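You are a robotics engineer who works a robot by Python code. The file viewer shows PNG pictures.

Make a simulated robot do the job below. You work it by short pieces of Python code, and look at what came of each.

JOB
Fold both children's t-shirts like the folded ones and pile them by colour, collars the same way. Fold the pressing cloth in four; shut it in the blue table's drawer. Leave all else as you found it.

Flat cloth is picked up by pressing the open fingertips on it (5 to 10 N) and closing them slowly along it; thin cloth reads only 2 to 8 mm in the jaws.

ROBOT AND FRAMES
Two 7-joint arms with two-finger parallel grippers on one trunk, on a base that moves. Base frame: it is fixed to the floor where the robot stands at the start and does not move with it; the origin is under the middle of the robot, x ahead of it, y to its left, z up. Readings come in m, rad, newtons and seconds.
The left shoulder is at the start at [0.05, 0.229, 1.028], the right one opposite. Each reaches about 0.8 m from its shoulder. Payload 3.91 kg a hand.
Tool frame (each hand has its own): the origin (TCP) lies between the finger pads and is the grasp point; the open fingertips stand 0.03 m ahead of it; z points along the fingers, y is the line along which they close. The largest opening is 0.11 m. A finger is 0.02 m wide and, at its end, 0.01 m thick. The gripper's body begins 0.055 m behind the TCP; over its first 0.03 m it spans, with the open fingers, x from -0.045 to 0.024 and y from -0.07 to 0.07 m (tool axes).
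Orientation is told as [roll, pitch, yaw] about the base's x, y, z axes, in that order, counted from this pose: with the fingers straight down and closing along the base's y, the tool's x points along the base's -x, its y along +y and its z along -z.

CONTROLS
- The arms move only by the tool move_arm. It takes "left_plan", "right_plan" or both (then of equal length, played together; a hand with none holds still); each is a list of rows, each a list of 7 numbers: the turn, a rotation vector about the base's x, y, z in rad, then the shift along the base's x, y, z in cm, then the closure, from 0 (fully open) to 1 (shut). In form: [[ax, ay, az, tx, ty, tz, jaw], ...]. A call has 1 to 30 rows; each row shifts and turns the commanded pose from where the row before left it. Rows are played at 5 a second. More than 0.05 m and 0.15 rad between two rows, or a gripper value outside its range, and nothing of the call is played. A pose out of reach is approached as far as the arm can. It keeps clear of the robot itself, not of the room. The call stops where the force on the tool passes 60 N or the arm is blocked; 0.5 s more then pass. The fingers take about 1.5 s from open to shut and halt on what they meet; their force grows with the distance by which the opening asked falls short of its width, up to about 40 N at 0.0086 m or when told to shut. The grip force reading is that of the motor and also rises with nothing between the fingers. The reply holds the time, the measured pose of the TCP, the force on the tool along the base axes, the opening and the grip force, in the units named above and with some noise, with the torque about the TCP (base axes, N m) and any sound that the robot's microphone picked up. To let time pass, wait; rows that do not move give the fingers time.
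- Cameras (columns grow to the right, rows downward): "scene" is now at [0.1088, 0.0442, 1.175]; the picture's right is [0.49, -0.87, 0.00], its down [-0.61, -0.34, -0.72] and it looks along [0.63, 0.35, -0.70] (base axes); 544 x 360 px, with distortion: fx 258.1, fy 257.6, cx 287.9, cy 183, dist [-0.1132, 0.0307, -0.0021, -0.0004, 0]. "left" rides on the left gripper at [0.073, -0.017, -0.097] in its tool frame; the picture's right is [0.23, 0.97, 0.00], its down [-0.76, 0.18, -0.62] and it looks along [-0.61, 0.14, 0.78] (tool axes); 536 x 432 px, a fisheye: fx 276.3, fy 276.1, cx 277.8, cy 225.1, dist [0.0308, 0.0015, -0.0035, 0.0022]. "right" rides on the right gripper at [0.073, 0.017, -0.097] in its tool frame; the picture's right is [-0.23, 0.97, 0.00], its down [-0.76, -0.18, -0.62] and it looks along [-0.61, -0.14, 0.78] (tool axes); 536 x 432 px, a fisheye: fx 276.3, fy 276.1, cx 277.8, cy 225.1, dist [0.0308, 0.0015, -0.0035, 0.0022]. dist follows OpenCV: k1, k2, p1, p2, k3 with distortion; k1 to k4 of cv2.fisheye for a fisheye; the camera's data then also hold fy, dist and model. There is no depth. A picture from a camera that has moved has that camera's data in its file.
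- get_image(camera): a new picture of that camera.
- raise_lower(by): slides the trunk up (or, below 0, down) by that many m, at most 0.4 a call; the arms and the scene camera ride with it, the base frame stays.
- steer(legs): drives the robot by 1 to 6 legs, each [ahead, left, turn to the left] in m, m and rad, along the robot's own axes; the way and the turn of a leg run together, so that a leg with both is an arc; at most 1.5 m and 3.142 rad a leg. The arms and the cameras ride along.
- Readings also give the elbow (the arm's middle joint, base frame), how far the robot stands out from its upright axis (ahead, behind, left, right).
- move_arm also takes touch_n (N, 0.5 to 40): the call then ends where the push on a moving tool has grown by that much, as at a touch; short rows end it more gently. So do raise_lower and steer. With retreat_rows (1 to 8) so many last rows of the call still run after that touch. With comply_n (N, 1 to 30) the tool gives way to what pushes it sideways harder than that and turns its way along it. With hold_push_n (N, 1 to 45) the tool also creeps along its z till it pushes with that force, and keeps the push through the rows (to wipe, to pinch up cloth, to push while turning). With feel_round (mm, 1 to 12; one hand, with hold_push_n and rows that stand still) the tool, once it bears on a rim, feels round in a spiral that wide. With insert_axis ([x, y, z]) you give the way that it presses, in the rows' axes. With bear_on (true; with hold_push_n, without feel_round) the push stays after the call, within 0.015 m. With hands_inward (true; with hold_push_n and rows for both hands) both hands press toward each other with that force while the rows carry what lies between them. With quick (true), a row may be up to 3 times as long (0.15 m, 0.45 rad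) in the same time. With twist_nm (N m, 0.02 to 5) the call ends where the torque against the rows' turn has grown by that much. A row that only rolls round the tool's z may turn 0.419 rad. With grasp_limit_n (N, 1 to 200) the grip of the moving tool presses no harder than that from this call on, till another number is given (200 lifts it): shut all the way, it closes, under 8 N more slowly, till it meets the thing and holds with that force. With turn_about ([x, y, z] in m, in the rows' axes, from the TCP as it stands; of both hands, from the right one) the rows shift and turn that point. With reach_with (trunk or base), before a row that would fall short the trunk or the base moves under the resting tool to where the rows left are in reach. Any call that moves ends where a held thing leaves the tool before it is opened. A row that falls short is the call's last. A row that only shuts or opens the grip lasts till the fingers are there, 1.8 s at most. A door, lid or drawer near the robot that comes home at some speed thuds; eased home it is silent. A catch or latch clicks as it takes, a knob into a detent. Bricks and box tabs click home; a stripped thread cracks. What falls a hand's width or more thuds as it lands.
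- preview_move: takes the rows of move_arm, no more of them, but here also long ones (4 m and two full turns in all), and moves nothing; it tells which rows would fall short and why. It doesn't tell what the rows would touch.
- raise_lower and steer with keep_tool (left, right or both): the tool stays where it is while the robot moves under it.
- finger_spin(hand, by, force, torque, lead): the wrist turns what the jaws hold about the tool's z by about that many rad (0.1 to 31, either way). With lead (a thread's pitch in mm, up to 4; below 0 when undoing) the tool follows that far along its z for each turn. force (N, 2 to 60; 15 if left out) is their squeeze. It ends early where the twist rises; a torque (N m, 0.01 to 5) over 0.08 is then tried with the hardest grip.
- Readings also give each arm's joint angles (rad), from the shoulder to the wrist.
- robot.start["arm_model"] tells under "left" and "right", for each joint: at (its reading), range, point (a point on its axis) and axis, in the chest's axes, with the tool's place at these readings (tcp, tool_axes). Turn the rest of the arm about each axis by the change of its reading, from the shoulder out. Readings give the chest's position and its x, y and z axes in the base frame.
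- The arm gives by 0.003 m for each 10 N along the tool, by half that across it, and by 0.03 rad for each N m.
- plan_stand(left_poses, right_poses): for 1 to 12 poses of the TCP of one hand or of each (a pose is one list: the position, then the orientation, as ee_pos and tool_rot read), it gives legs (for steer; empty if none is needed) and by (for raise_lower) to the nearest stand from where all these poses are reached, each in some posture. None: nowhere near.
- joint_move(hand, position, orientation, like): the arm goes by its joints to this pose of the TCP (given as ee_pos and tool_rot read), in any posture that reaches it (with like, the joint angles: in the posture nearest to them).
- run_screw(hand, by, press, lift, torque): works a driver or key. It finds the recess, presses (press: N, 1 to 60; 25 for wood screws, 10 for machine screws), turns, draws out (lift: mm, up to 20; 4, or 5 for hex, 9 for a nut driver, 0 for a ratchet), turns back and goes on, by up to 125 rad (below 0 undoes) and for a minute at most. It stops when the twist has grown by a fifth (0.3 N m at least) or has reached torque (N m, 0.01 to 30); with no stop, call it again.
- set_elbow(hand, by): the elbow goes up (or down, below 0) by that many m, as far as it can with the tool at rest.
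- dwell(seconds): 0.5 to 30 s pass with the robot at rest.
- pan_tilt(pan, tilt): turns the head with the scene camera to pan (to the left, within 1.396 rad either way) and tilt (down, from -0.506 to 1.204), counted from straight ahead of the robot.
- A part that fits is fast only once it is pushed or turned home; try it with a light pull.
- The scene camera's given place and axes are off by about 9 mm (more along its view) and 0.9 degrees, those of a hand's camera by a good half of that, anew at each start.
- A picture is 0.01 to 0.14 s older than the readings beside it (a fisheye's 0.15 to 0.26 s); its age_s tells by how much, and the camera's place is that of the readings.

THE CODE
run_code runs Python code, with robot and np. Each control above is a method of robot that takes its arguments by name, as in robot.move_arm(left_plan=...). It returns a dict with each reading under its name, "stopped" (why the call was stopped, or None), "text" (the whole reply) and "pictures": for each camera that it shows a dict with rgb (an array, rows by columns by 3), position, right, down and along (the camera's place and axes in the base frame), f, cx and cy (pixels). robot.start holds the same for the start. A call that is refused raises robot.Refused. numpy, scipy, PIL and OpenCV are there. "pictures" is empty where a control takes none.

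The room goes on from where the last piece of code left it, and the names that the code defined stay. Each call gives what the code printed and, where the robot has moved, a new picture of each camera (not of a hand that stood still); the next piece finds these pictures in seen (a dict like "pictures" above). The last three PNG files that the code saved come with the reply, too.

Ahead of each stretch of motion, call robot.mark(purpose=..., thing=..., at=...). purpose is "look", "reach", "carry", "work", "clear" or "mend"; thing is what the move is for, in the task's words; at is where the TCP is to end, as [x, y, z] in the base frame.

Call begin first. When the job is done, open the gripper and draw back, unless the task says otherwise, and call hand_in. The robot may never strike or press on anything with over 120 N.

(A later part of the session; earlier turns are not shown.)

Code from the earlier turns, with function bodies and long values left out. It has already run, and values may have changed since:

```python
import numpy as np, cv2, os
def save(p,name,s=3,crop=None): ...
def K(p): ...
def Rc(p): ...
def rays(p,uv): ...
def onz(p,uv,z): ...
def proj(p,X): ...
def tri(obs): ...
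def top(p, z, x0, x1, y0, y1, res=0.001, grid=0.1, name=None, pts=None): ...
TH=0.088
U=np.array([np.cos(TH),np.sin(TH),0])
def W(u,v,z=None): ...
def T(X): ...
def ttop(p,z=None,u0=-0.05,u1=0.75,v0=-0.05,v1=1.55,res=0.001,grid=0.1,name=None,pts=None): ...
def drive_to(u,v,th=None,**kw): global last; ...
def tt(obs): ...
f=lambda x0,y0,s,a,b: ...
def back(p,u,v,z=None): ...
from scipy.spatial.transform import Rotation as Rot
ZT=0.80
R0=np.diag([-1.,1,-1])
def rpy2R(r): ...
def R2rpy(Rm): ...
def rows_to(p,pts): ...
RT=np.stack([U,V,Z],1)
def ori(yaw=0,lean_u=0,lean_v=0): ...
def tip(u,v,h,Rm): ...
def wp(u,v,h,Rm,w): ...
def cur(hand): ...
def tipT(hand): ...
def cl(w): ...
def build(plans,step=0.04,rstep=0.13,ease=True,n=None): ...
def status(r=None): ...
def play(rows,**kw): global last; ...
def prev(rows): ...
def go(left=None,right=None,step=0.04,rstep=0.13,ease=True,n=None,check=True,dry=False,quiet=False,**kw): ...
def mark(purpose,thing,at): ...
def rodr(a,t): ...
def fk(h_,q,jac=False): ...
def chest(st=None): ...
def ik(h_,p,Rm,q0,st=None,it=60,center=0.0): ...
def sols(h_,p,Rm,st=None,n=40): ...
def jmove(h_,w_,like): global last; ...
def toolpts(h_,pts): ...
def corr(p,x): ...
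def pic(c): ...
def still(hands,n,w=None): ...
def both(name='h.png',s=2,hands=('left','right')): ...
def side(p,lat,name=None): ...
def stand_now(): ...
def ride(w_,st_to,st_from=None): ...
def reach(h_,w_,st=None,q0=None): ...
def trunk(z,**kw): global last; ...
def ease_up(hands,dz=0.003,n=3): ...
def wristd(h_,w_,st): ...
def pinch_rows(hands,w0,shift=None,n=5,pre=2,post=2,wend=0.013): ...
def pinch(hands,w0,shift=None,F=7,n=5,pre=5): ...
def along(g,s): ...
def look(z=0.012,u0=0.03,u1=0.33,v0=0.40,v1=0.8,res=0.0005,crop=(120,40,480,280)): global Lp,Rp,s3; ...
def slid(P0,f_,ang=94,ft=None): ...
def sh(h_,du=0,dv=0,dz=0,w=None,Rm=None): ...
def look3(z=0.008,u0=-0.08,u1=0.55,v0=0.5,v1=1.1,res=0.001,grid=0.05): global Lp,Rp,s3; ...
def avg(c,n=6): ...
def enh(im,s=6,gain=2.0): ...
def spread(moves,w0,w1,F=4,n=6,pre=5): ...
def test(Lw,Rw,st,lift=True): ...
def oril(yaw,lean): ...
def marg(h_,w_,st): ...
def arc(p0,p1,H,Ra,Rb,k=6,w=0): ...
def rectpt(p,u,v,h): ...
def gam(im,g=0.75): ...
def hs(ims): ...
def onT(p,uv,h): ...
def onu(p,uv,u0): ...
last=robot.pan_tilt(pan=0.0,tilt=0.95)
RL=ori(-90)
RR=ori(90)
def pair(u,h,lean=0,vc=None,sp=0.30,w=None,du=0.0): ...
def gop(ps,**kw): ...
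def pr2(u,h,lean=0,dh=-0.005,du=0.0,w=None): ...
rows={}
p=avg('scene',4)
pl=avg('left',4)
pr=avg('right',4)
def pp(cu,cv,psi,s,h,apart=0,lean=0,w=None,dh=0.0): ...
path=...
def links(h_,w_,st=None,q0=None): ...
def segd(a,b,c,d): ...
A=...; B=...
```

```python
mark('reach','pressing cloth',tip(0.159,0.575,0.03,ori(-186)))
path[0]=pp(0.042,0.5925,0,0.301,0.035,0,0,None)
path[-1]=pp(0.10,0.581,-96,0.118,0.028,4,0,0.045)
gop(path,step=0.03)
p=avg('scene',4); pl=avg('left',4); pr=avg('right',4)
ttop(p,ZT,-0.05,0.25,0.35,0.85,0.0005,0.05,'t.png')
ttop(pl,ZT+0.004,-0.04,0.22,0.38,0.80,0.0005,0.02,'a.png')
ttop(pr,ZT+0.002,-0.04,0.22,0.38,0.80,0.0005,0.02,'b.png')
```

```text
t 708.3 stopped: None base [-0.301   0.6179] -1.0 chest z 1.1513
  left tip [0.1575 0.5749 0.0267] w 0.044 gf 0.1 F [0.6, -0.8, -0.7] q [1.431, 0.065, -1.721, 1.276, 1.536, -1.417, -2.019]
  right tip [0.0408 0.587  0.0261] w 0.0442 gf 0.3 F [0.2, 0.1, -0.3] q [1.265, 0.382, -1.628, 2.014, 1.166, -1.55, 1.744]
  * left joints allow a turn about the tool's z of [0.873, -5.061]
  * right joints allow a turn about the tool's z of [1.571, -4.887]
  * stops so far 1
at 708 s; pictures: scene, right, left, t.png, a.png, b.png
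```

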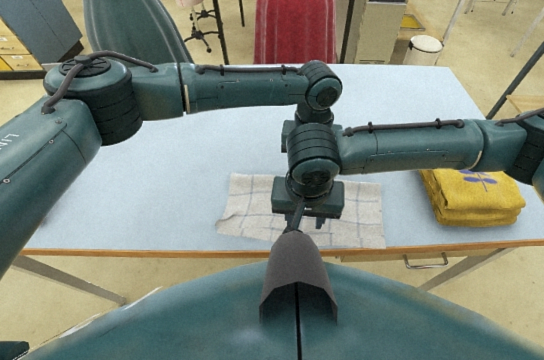

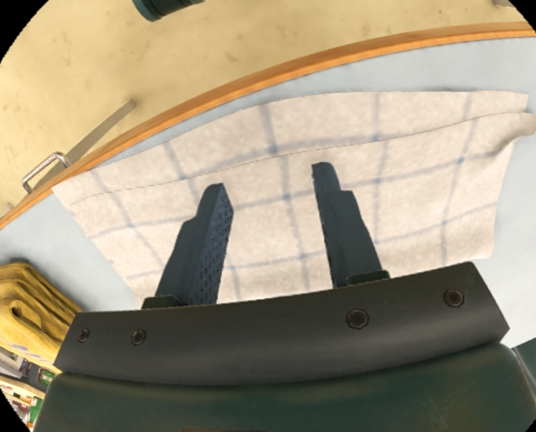

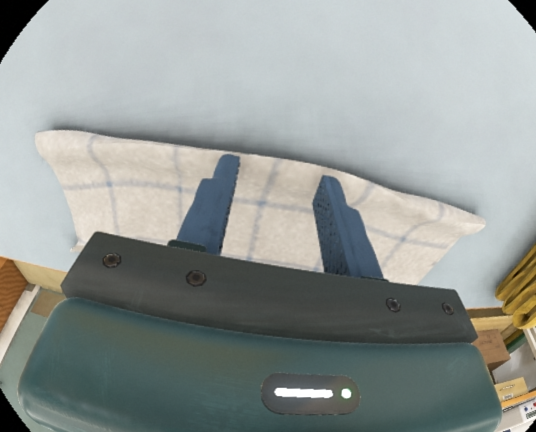

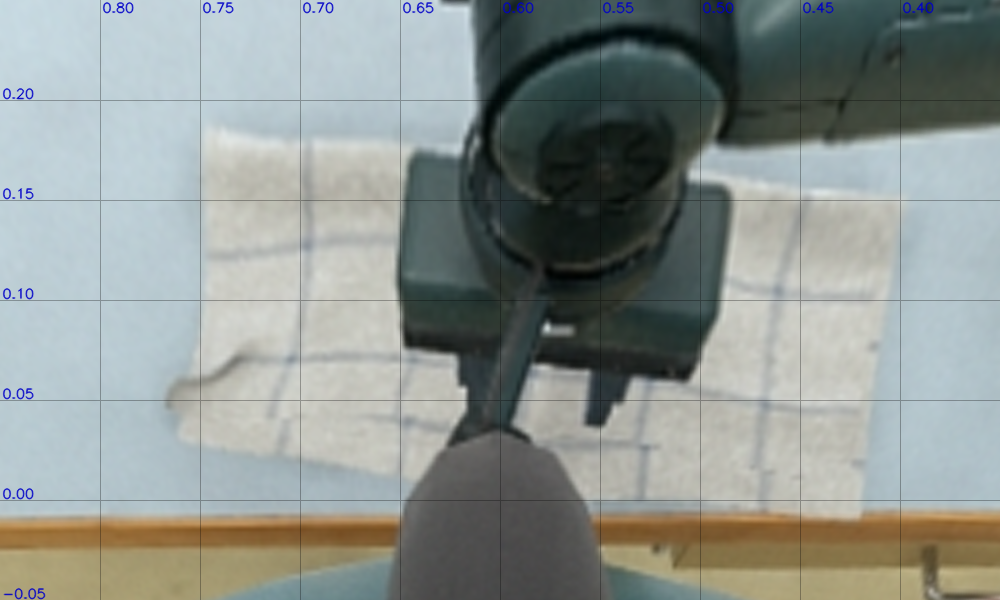

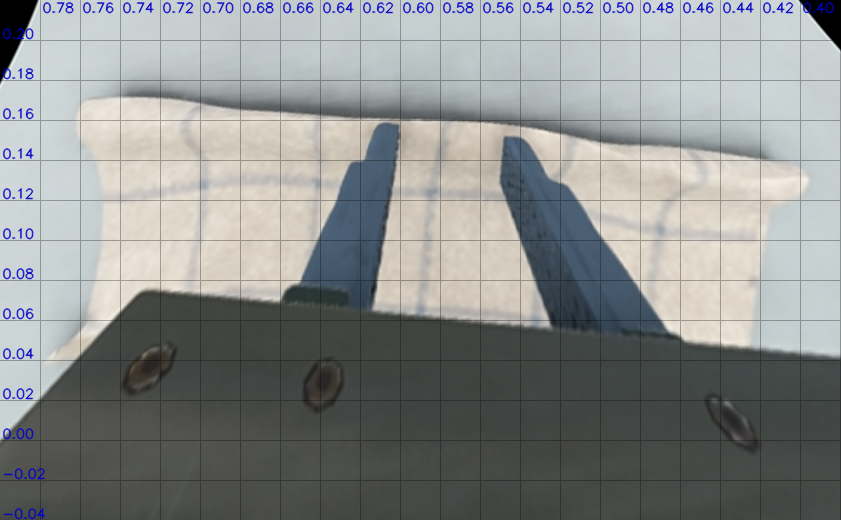

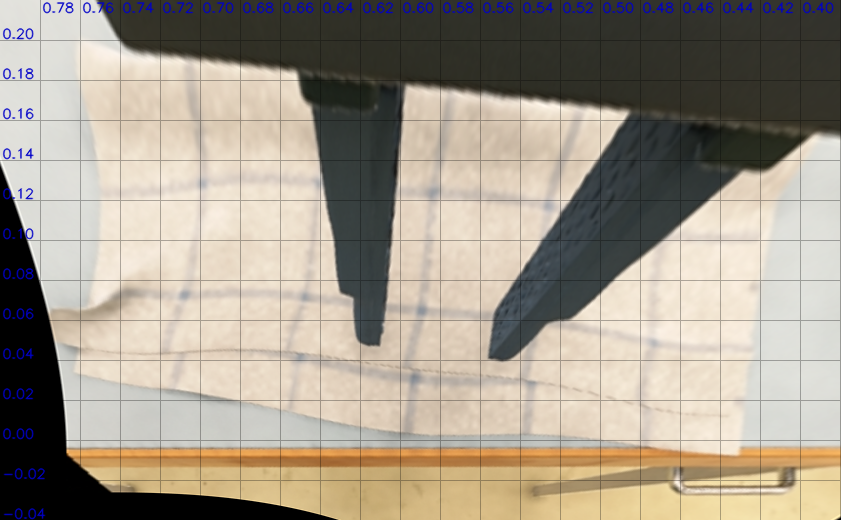

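```python
mark('work','pressing cloth',tip(0.151,0.579,0.0,ori(-186)))
gop([pp(0.100,0.5855,-97,0.103,0.012,5.5,0,0.045)],step=0.015,quiet=True)
rows=pinch_rows(['left','right'],0.045,n=8,pre=5,post=3)
for k in rows: rows[k][0][5]=-0.5
play(rows,hold_push_n=7); status()
p=avg('scene',4); save(p,'s.png',4,(190,130,420,270))
```

```text
t 723.7 stopped: None base [-0.301   0.6179] -1.0 chest z 1.1511
  left tip [0.1496 0.5782 0.0039] w 0.0038 gf 5.1 F [-1.6, -1.4, 5.7] q [1.377, 0.077, -1.719, 1.264, 1.524, -1.395, -2.053]
  right tip [0.0501 0.5919 0.0036] w 0.006 gf 9.3 F [2.2, 0.6, 7.2] q [1.225, 0.363, -1.656, 1.96, 1.093, -1.515, 1.731]
  * left_mean force [-0.7, -1.13, 7.06]
  * right_mean force [1.08, -0.22, 7.06]
  * left joints allow a turn about the tool's z of [0.873, -5.061]
  * right joints allow a turn about the tool's z of [1.745, -4.887]
  * stops so far 1
at 724 s; pictures: scene, right, left, s.png
```

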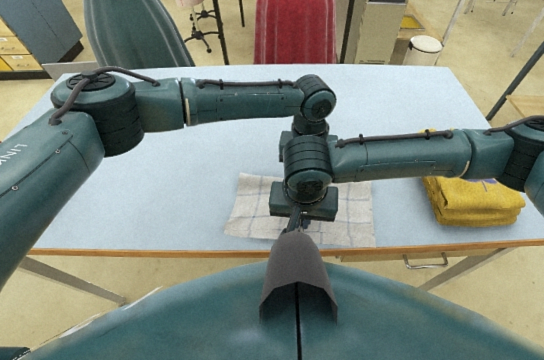

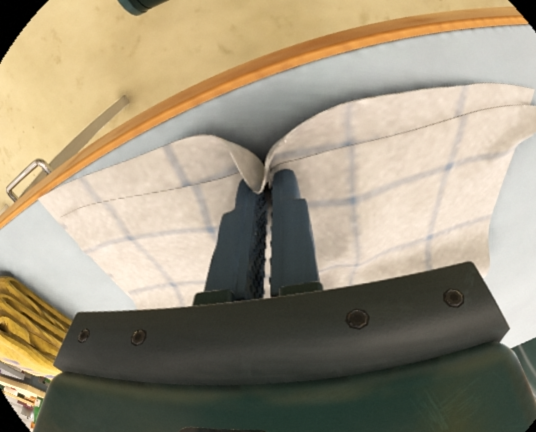

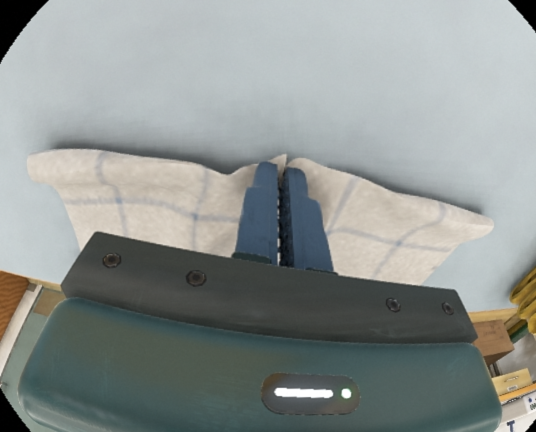

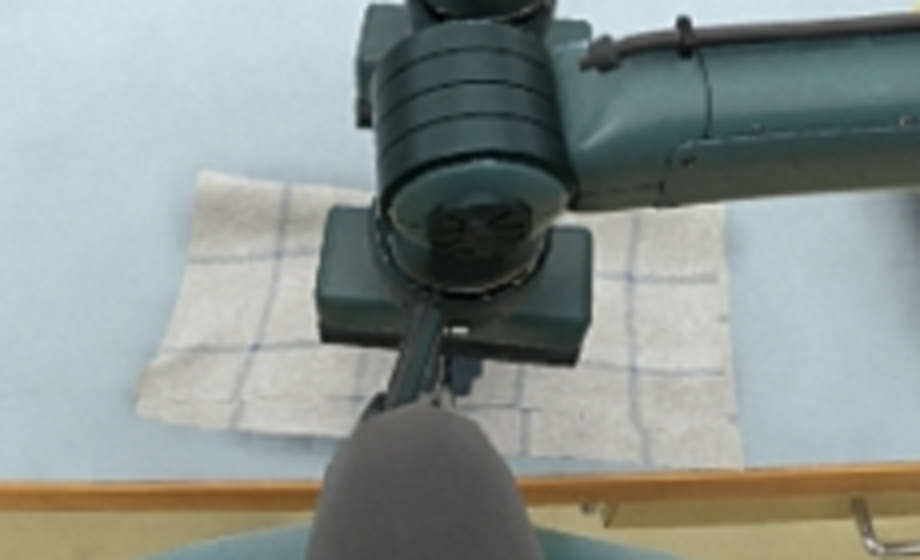

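```python
mark('work','pressing cloth',tip(0.27,0.65,0.19,ori(-90)))
path=[pp(0.102,0.5855,-97,0.102,0.06,5.5),pp(0.108,0.586,-97,0.102,0.14,5.5),pp(0.13,0.588,-88,0.102,0.185,5.5),pp(0.20,0.59,-45,0.102,0.195,5.5),pp(0.26,0.59,0,0.102,0.19,5.5)]
rows=build({'left':[q[0] for q in path],'right':[q[1] for q in path]},step=0.025,rstep=0.10)
for k in rows: rows[k]=[[0,0,0,0,0,0,1.0]]*2+rows[k]
print(len(rows['left_plan']),prev(rows))
play(rows); status()
p=avg('scene',4); save(p,'s.png',4,(200,40,420,220))
```

```text
26 every row is in reach
t 729.4 stopped: None base [-0.301   0.6179] -1.0 chest z 1.151
  left tip [0.2601 0.6409 0.1862] w 0.0017 gf 40.0 F [0.4, -1.8, -1.1] q [1.684, 0.192, -1.587, 1.066, 1.73, -1.559, -0.675]
  right tip [0.2595 0.5387 0.1869] w 0.002 gf 40.1 F [0.3, 1.0, -0.4] q [1.578, 0.297, -1.389, 1.152, 1.56, -1.67, -0.719]
  * left joints allow a turn about the tool's z of [2.269, -3.665]
  * right joints allow a turn about the tool's z of [3.665, -2.269]
  * stops so far 1
at 731 s; pictures: scene, right, left, s.png
```

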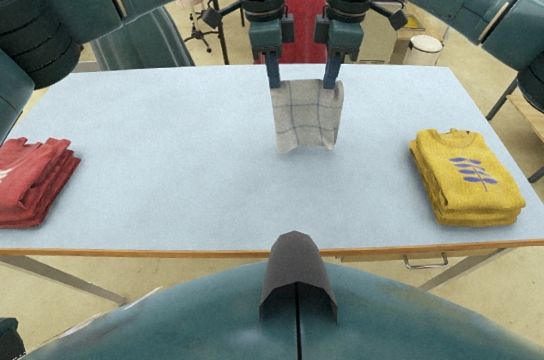

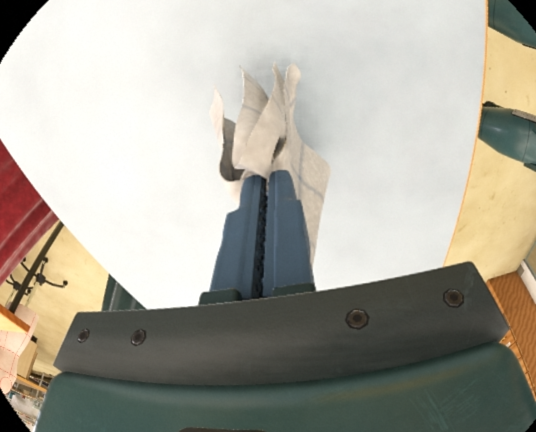

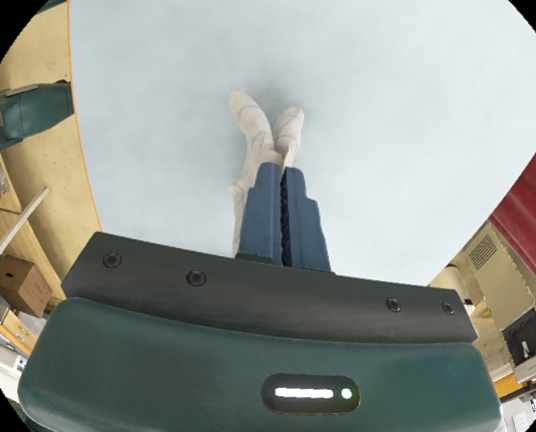

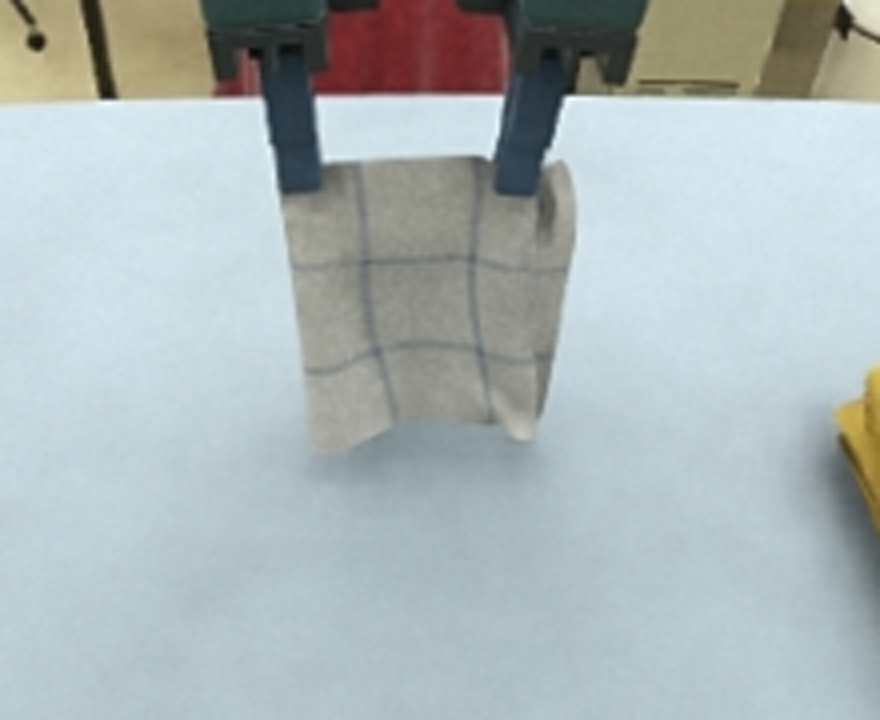

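```python
pl=avg('left',4); pr=avg('right',4)
save(gam(pr['rgb'],2.5) if 'gam' in globals() else pr,'a.png',4,(180,40,360,260))
save(pl,'b.png',4,(190,70,350,260))
print(tt([(p,(278.5,153)),(pl,(236,92))]),tt([(p,(333,150)),(pr,(293,66))]))
```

```text
(array([0.2146, 0.6346, 0.8348]), array([0.0005, 0.0005])) (array([0.2301, 0.5085, 0.8305]), array([0.005, 0.005]))
at 732 s; pictures: a.png, b.png
```

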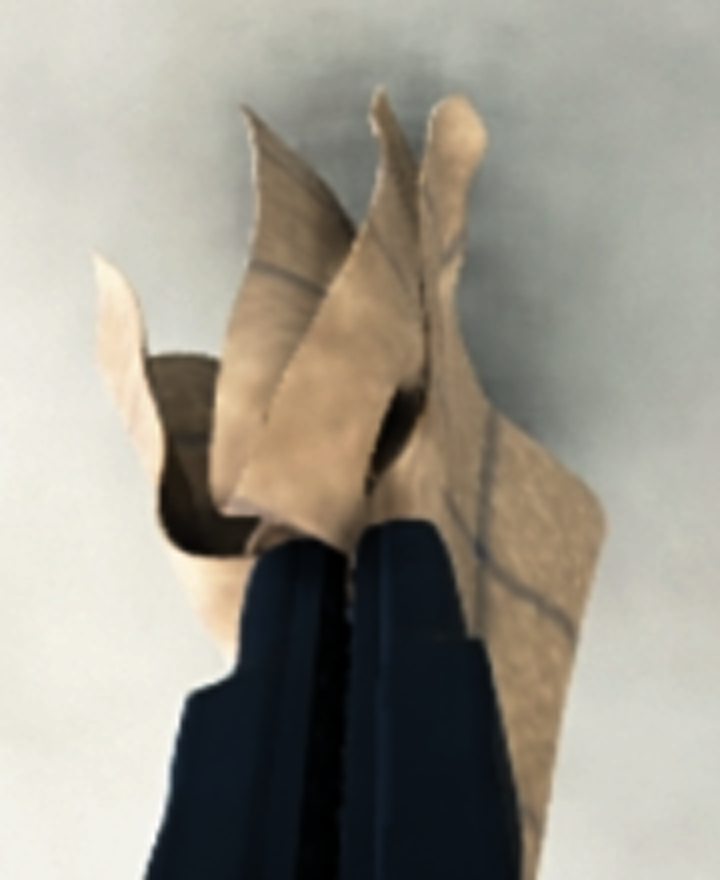

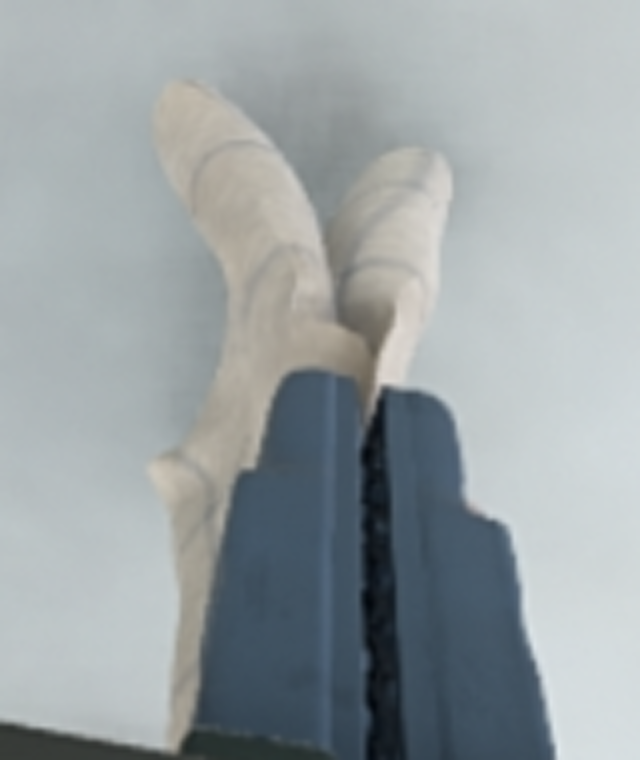

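```python
path=[pp(0.315,0.66,0,0.102,0.187,5.5,14),pp(0.33,0.695,0,0.102,0.175,5.5,22),pp(0.285,0.70,0,0.102,0.147,5.5,25),pp(0.22,0.70,0,0.102,0.105,5.5,28),pp(0.16,0.70,0,0.102,0.06,5.5,32),pp(0.11,0.70,0,0.102,0.02,5.5,35)]
for q_ in path[-2:]:
    print(reach('left',q_[0]),'|',reach('right',q_[1]))
    A,qa,_=links('left',q_[0]); B,qb,_=links('right',q_[1]); print(np.round(A,3).tolist(),np.round(B,3).tolist())
gop(path,dry=True,step=0.022)
```

```text
err 0.0000 q [ 1.37  0.83 -1.74  2.17  0.72 -1.23 -0.06] margin 0.34 | err 0.0000 q [ 1.36  0.24 -1.71  1.86  0.75 -1.41  0.11] margin 0.60
[[-0.25, 0.846, 1.151], [-0.027, 1.058, 1.104], [0.044, 0.772, 1.046], [0.073, 0.767, 0.999], [0.144, 0.754, 0.885]] [[-0.256, 0.388, 1.151], [0.042, 0.33, 1.086], [0.044, 0.628, 1.046], [0.073, 0.633, 0.999], [0.144, 0.646, 0.885]]
err 0.0000 q [ 1.21  0.85 -1.8   2.29  0.42 -1.29  0.09] margin 0.22 | err 0.0000 q [ 1.23  0.22 -1.79  1.97  0.53 -1.5   0.25] margin 0.51
[[-0.25, 0.846, 1.151], [-0.042, 1.063, 1.07], [-0.016, 0.772, 0.999], [0.016, 0.767, 0.955], [0.093, 0.754, 0.844]] [[-0.256, 0.388, 1.151], [0.032, 0.335, 1.046], [-0.016, 0.628, 0.999], [0.016, 0.633, 0.955], [0.093, 0.646, 0.844]]
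20 every row is in reach
at 732 s; pictures: scene
```

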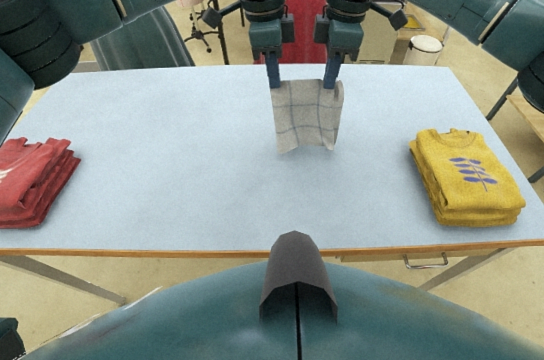

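```python
mark('work','pressing cloth',tip(0.11,0.75,0.02,ori(-90,35)))
gop(path,step=0.022)
p=avg('scene',4); pl=avg('left',4); pr=avg('right',4)
ttop(p,ZT,-0.05,0.35,0.5,0.9,0.0005,0.05,'t.png')
save(pl,'a.png',3,(200,60,500,300))
save(gam(pr['rgb'],2.0),'b.png',3,(40,60,340,300))
```

```text
t 736.6 stopped: None base [-0.301   0.6179] -1.0 chest z 1.1511
  left tip [0.11   0.7514 0.0204] w 0.0017 gf 40.5 F [-0.1, -1.2, -1.8] q [1.332, 0.827, -1.932, 2.292, 0.429, -1.251, 0.175]
  right tip [0.11   0.6495 0.0198] w 0.002 gf 40.1 F [0.0, 0.5, 0.1] q [1.299, 0.208, -1.845, 1.965, 0.574, -1.463, 0.307]
  * left joints allow a turn about the tool's z of [3.665, -4.363]
  * right joints allow a turn about the tool's z of [3.665, -3.316]
  * stops so far 1
at 737 s; pictures: scene, right, left, t.png, a.png, b.png
```

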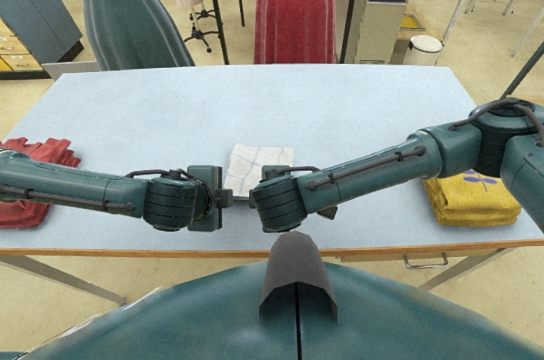

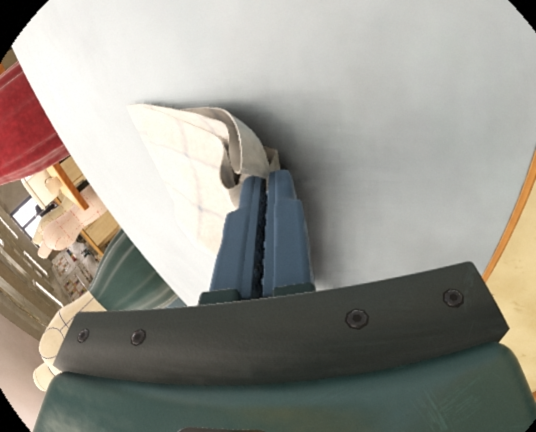

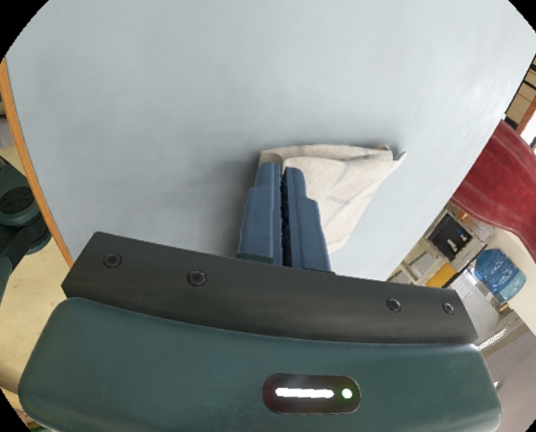

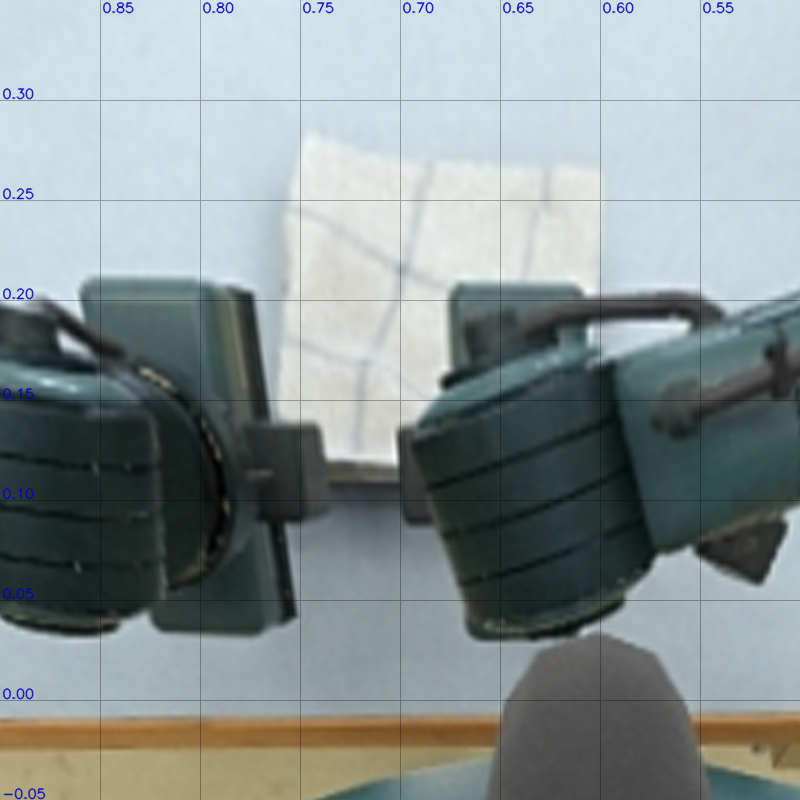

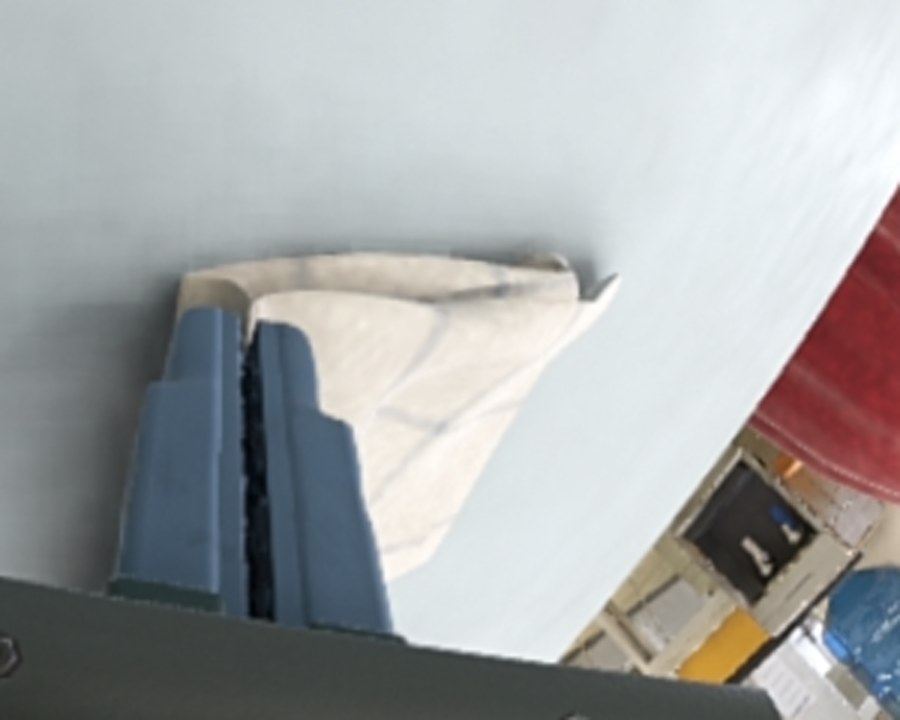

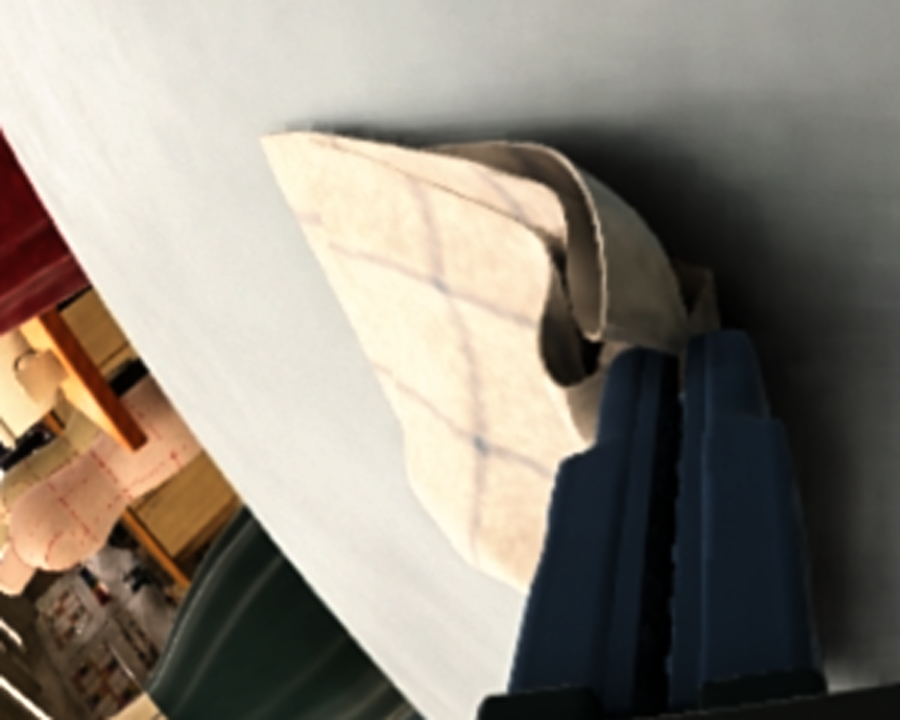

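```python
mark('carry','pressing cloth',tip(-0.025,0.75,0.02,ori(-90,35)))
drive_to(-0.435,0.618,last['robot x, y, heading'][2]); status()
p=avg('scene',4); pl=avg('left',4); pr=avg('right',4)
ttop(p,ZT,-0.15,0.25,0.5,0.9,0.0005,0.05,'t.png')
save(pl,'a.png',3,(170,60,470,300))
save(gam(pr['rgb'],2.0),'b.png',3,(70,60,370,300))
```

```text
[-0.13402574012811674, -0.0022197223672447645, 0.0] None [-0.433   0.6148  0.    ] 0.08
t 738.1 stopped: None base [-0.433   0.6148] -0.5 chest z 1.1513
  left tip [-0.022   0.7511  0.0208] w 0.0017 gf 39.7 F [-0.3, -0.9, -1.3] q [1.33, 0.827, -1.932, 2.292, 0.429, -1.251, 0.175]
  right tip [-0.0215  0.6493  0.0201] w 0.002 gf 40.5 F [-0.3, 0.5, 0.2] q [1.299, 0.208, -1.847, 1.965, 0.569, -1.463, 0.309]
  * stops so far 1
at 738 s; pictures: scene, right, left, t.png, a.png, b.png
```

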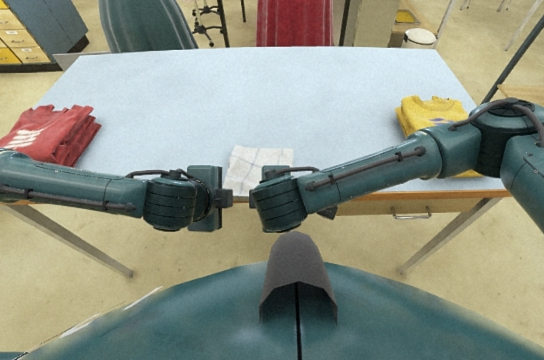

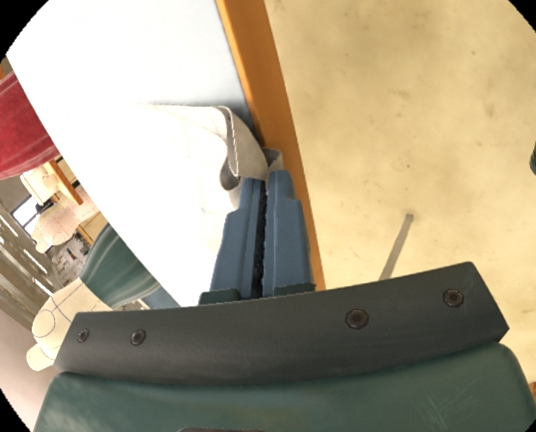

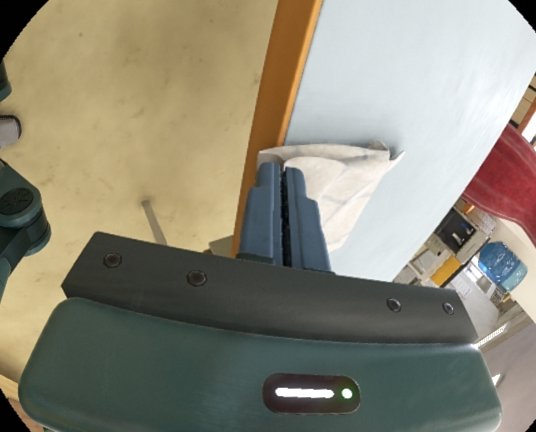

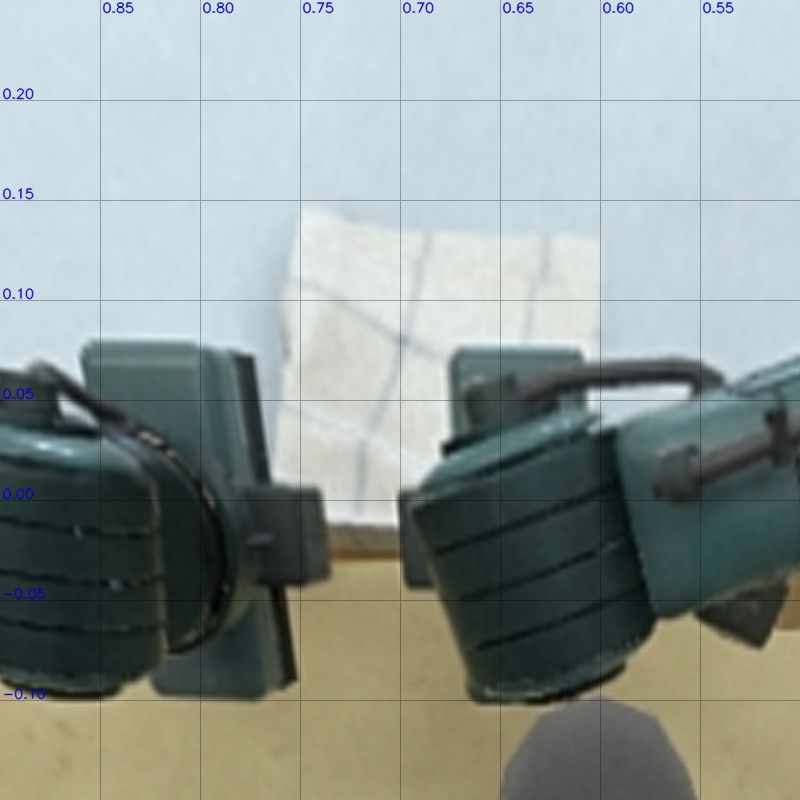

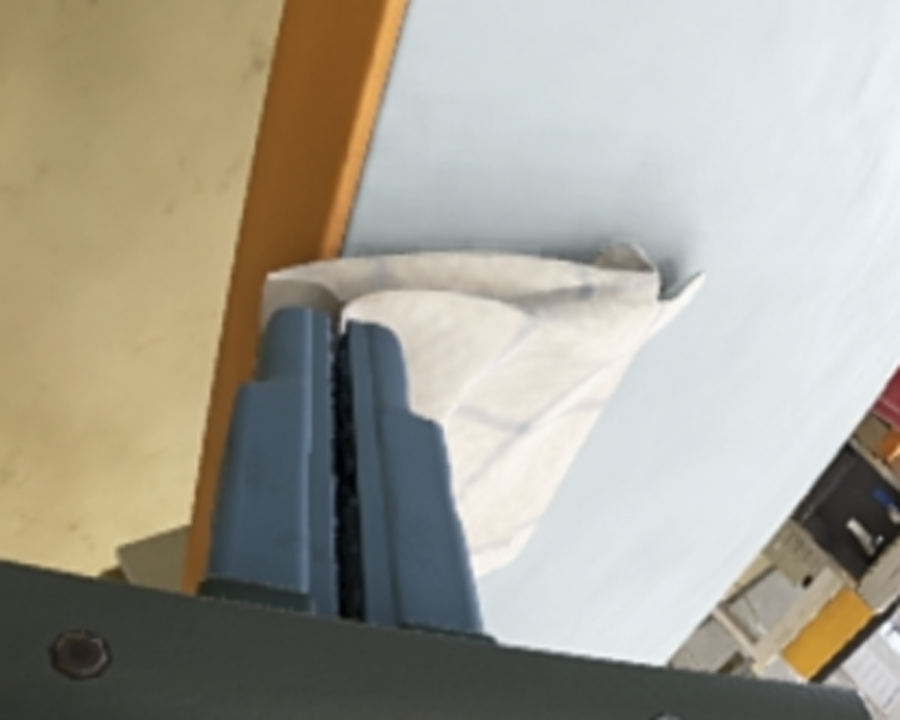

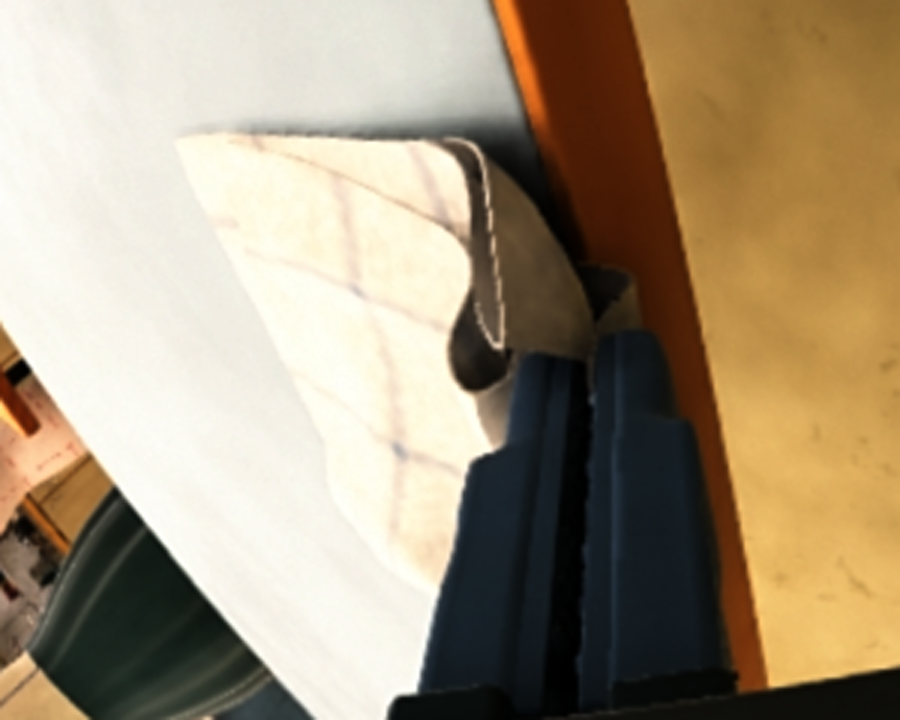

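```python
mark('clear','pressing cloth',tip(-0.04,0.752,0.014,ori(-90,38)))
gop([pp(-0.027,0.70,0,0.102,0.013,5.5,37,0.0),pp(-0.036,0.70,0,0.102,0.012,5.5,38,0.055)],n=7)
p=avg('scene',4); pl=avg('left',4); pr=avg('right',4)
ttop(p,ZT,-0.15,0.25,0.5,0.9,0.0005,0.05,'t.png')
save(pl,'a.png',3,(170,60,470,300))
save(gam(pr['rgb'],2.0),'b.png',3,(70,60,370,300))
```

```text
t 740.5 stopped: None base [-0.4361  0.621 ] -0.7 chest z 1.1512
  left tip [-0.0351  0.7515  0.0117] w 0.0546 gf 0.1 F [-0.4, -0.7, -1.6] q [1.267, 0.826, -1.962, 2.323, 0.283, -1.3, 0.232]
  right tip [-0.0359  0.6488  0.0118] w 0.055 gf 0.1 F [0.2, 0.4, 0.1] q [1.267, 0.19, -1.89, 1.997, 0.478, -1.511, 0.37]
  * left joints allow a turn about the tool's z of [3.665, -4.189]
  * right joints allow a turn about the tool's z of [3.665, -2.967]
  * stops so far 1
at 741 s; pictures: scene, right, left, t.png, a.png, b.png
```

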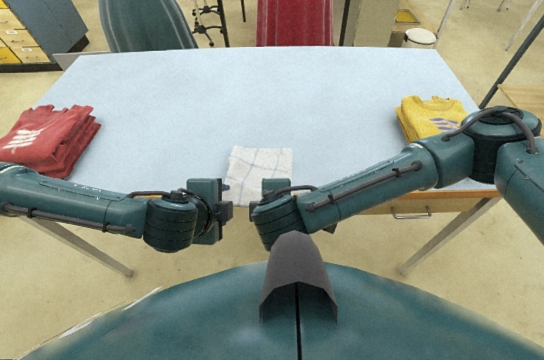

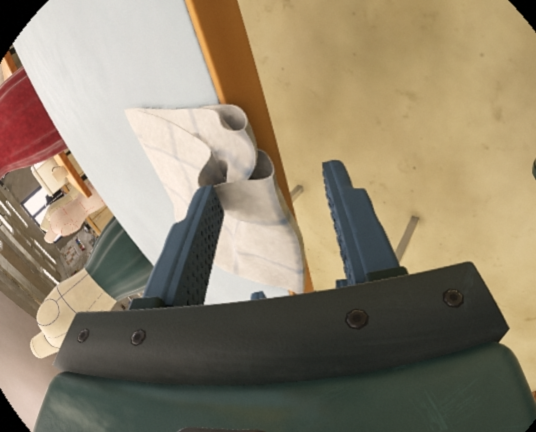

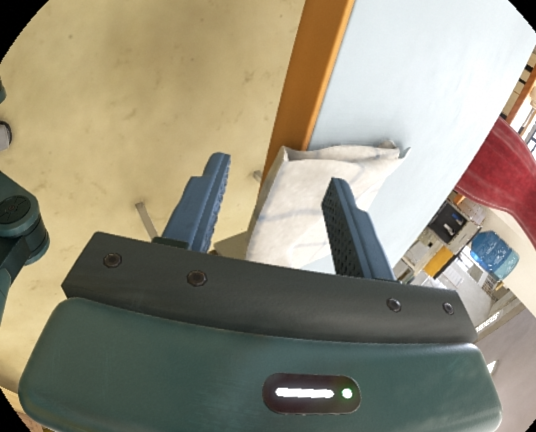

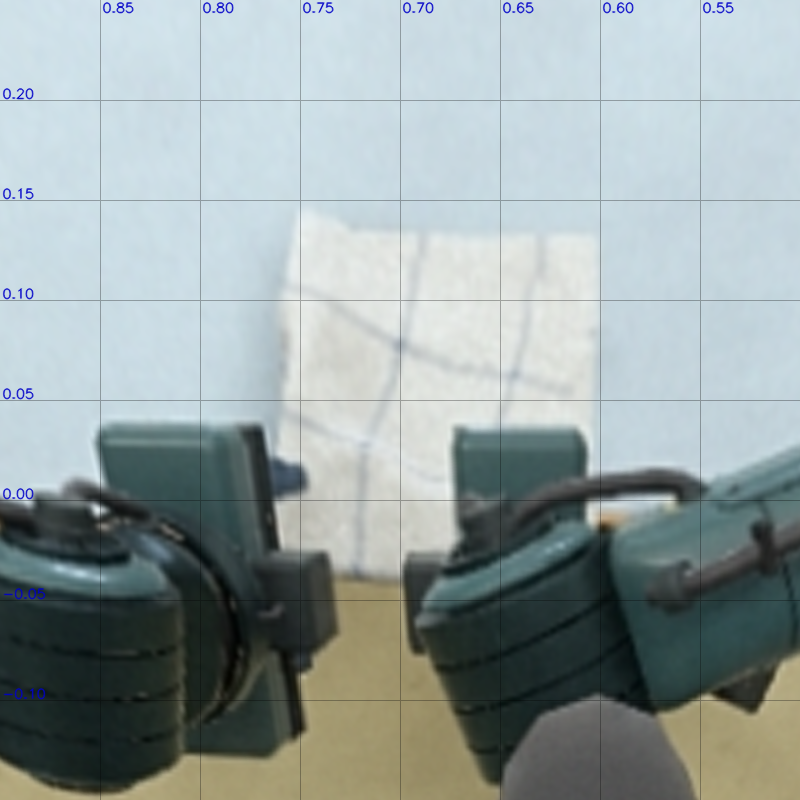

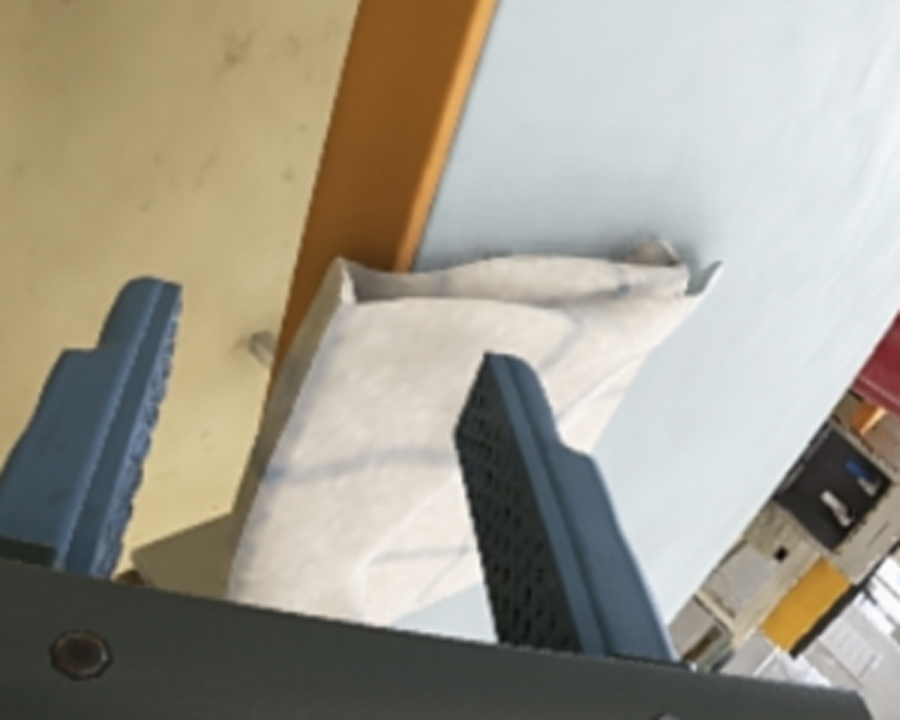

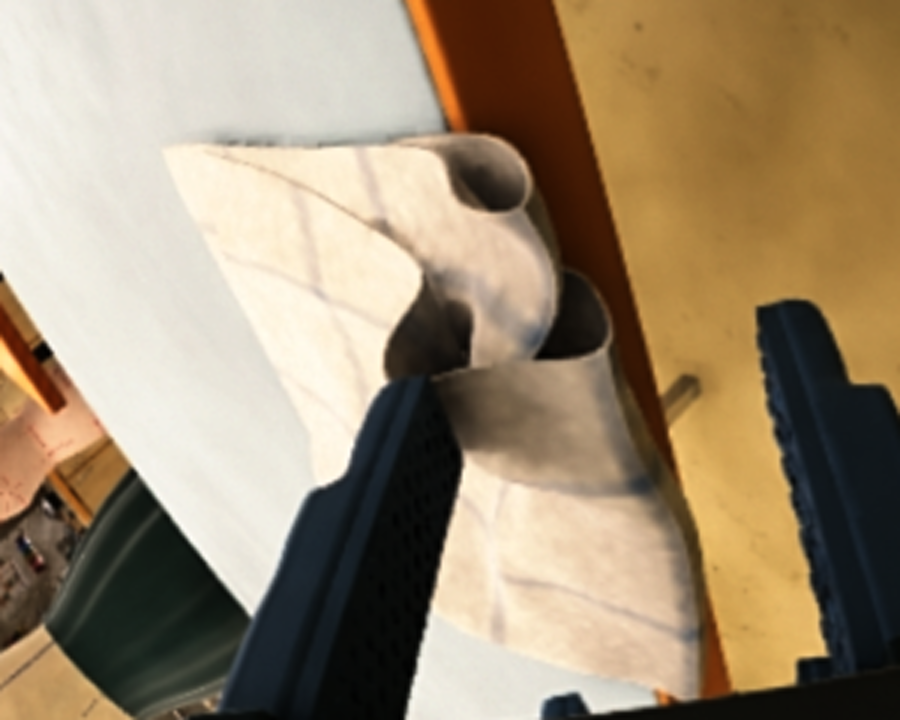

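```python
p1=avg('scene',8)
save(p1,'s.png',6,(320,170,520,260))
print(onu(p1,[[393,213],[430,212],[410,218]],-0.04))
```

```text
[[-0.04   0.366 -0.041]
 [-0.04   0.274 -0.04 ]
 [-0.04   0.313 -0.068]]
at 741 s; pictures: s.png
```

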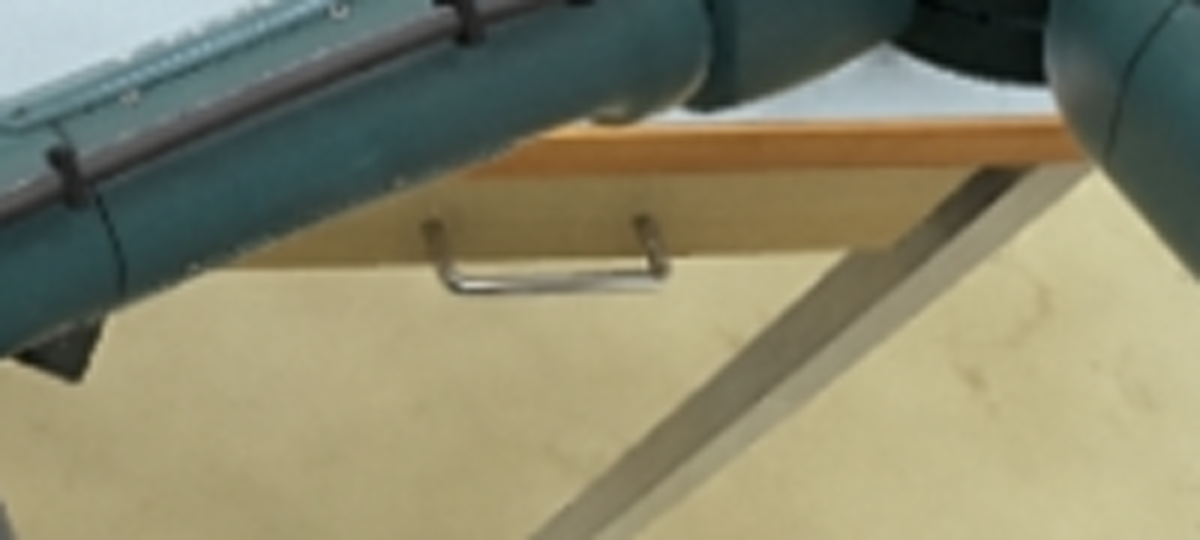

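```python
mark('clear','pressing cloth',tip(-0.06,0.76,0.06,ori(-90,38)))
gop([pp(-0.042,0.70,0,0.102,0.035,5.5,38,0.06),pp(-0.05,0.695,0,0.125,0.06,4,38,0.06)],step=0.02,quiet=True)
p2=avg('scene',4)
mark('reach','drawer',tip(-0.27,0.57,0.06,ori(90,38)))
drive_to(-0.66,0.56,TH); status()
p3=avg('scene',8)
save(p3,'s.png',5,(200,90,460,220))
ttop(p2,ZT,-0.15,0.25,0.5,0.9,0.0005,0.05,'t.png')
```

```text
[-0.22349284752467474, -0.062485452614432904, 0.012999999999999998] None [-0.6634  0.5537  0.    ] 0.081
t 744.4 stopped: None base [-0.6634  0.5537] -0.4 chest z 1.1511
  left tip [-0.2786  0.7009  0.0601] w 0.0596 gf 0.0 F [-0.4, -0.6, -1.6] q [1.351, 0.862, -1.895, 2.461, 0.421, -1.421, 0.197]
  right tip [-0.2765  0.5765  0.0593] w 0.06 gf 0.0 F [-0.2, 0.2, 0.2] q [1.328, 0.223, -1.812, 2.138, 0.567, -1.644, 0.374]
  * stops so far 1
at 744 s; pictures: scene, right, left, s.png, t.png
```

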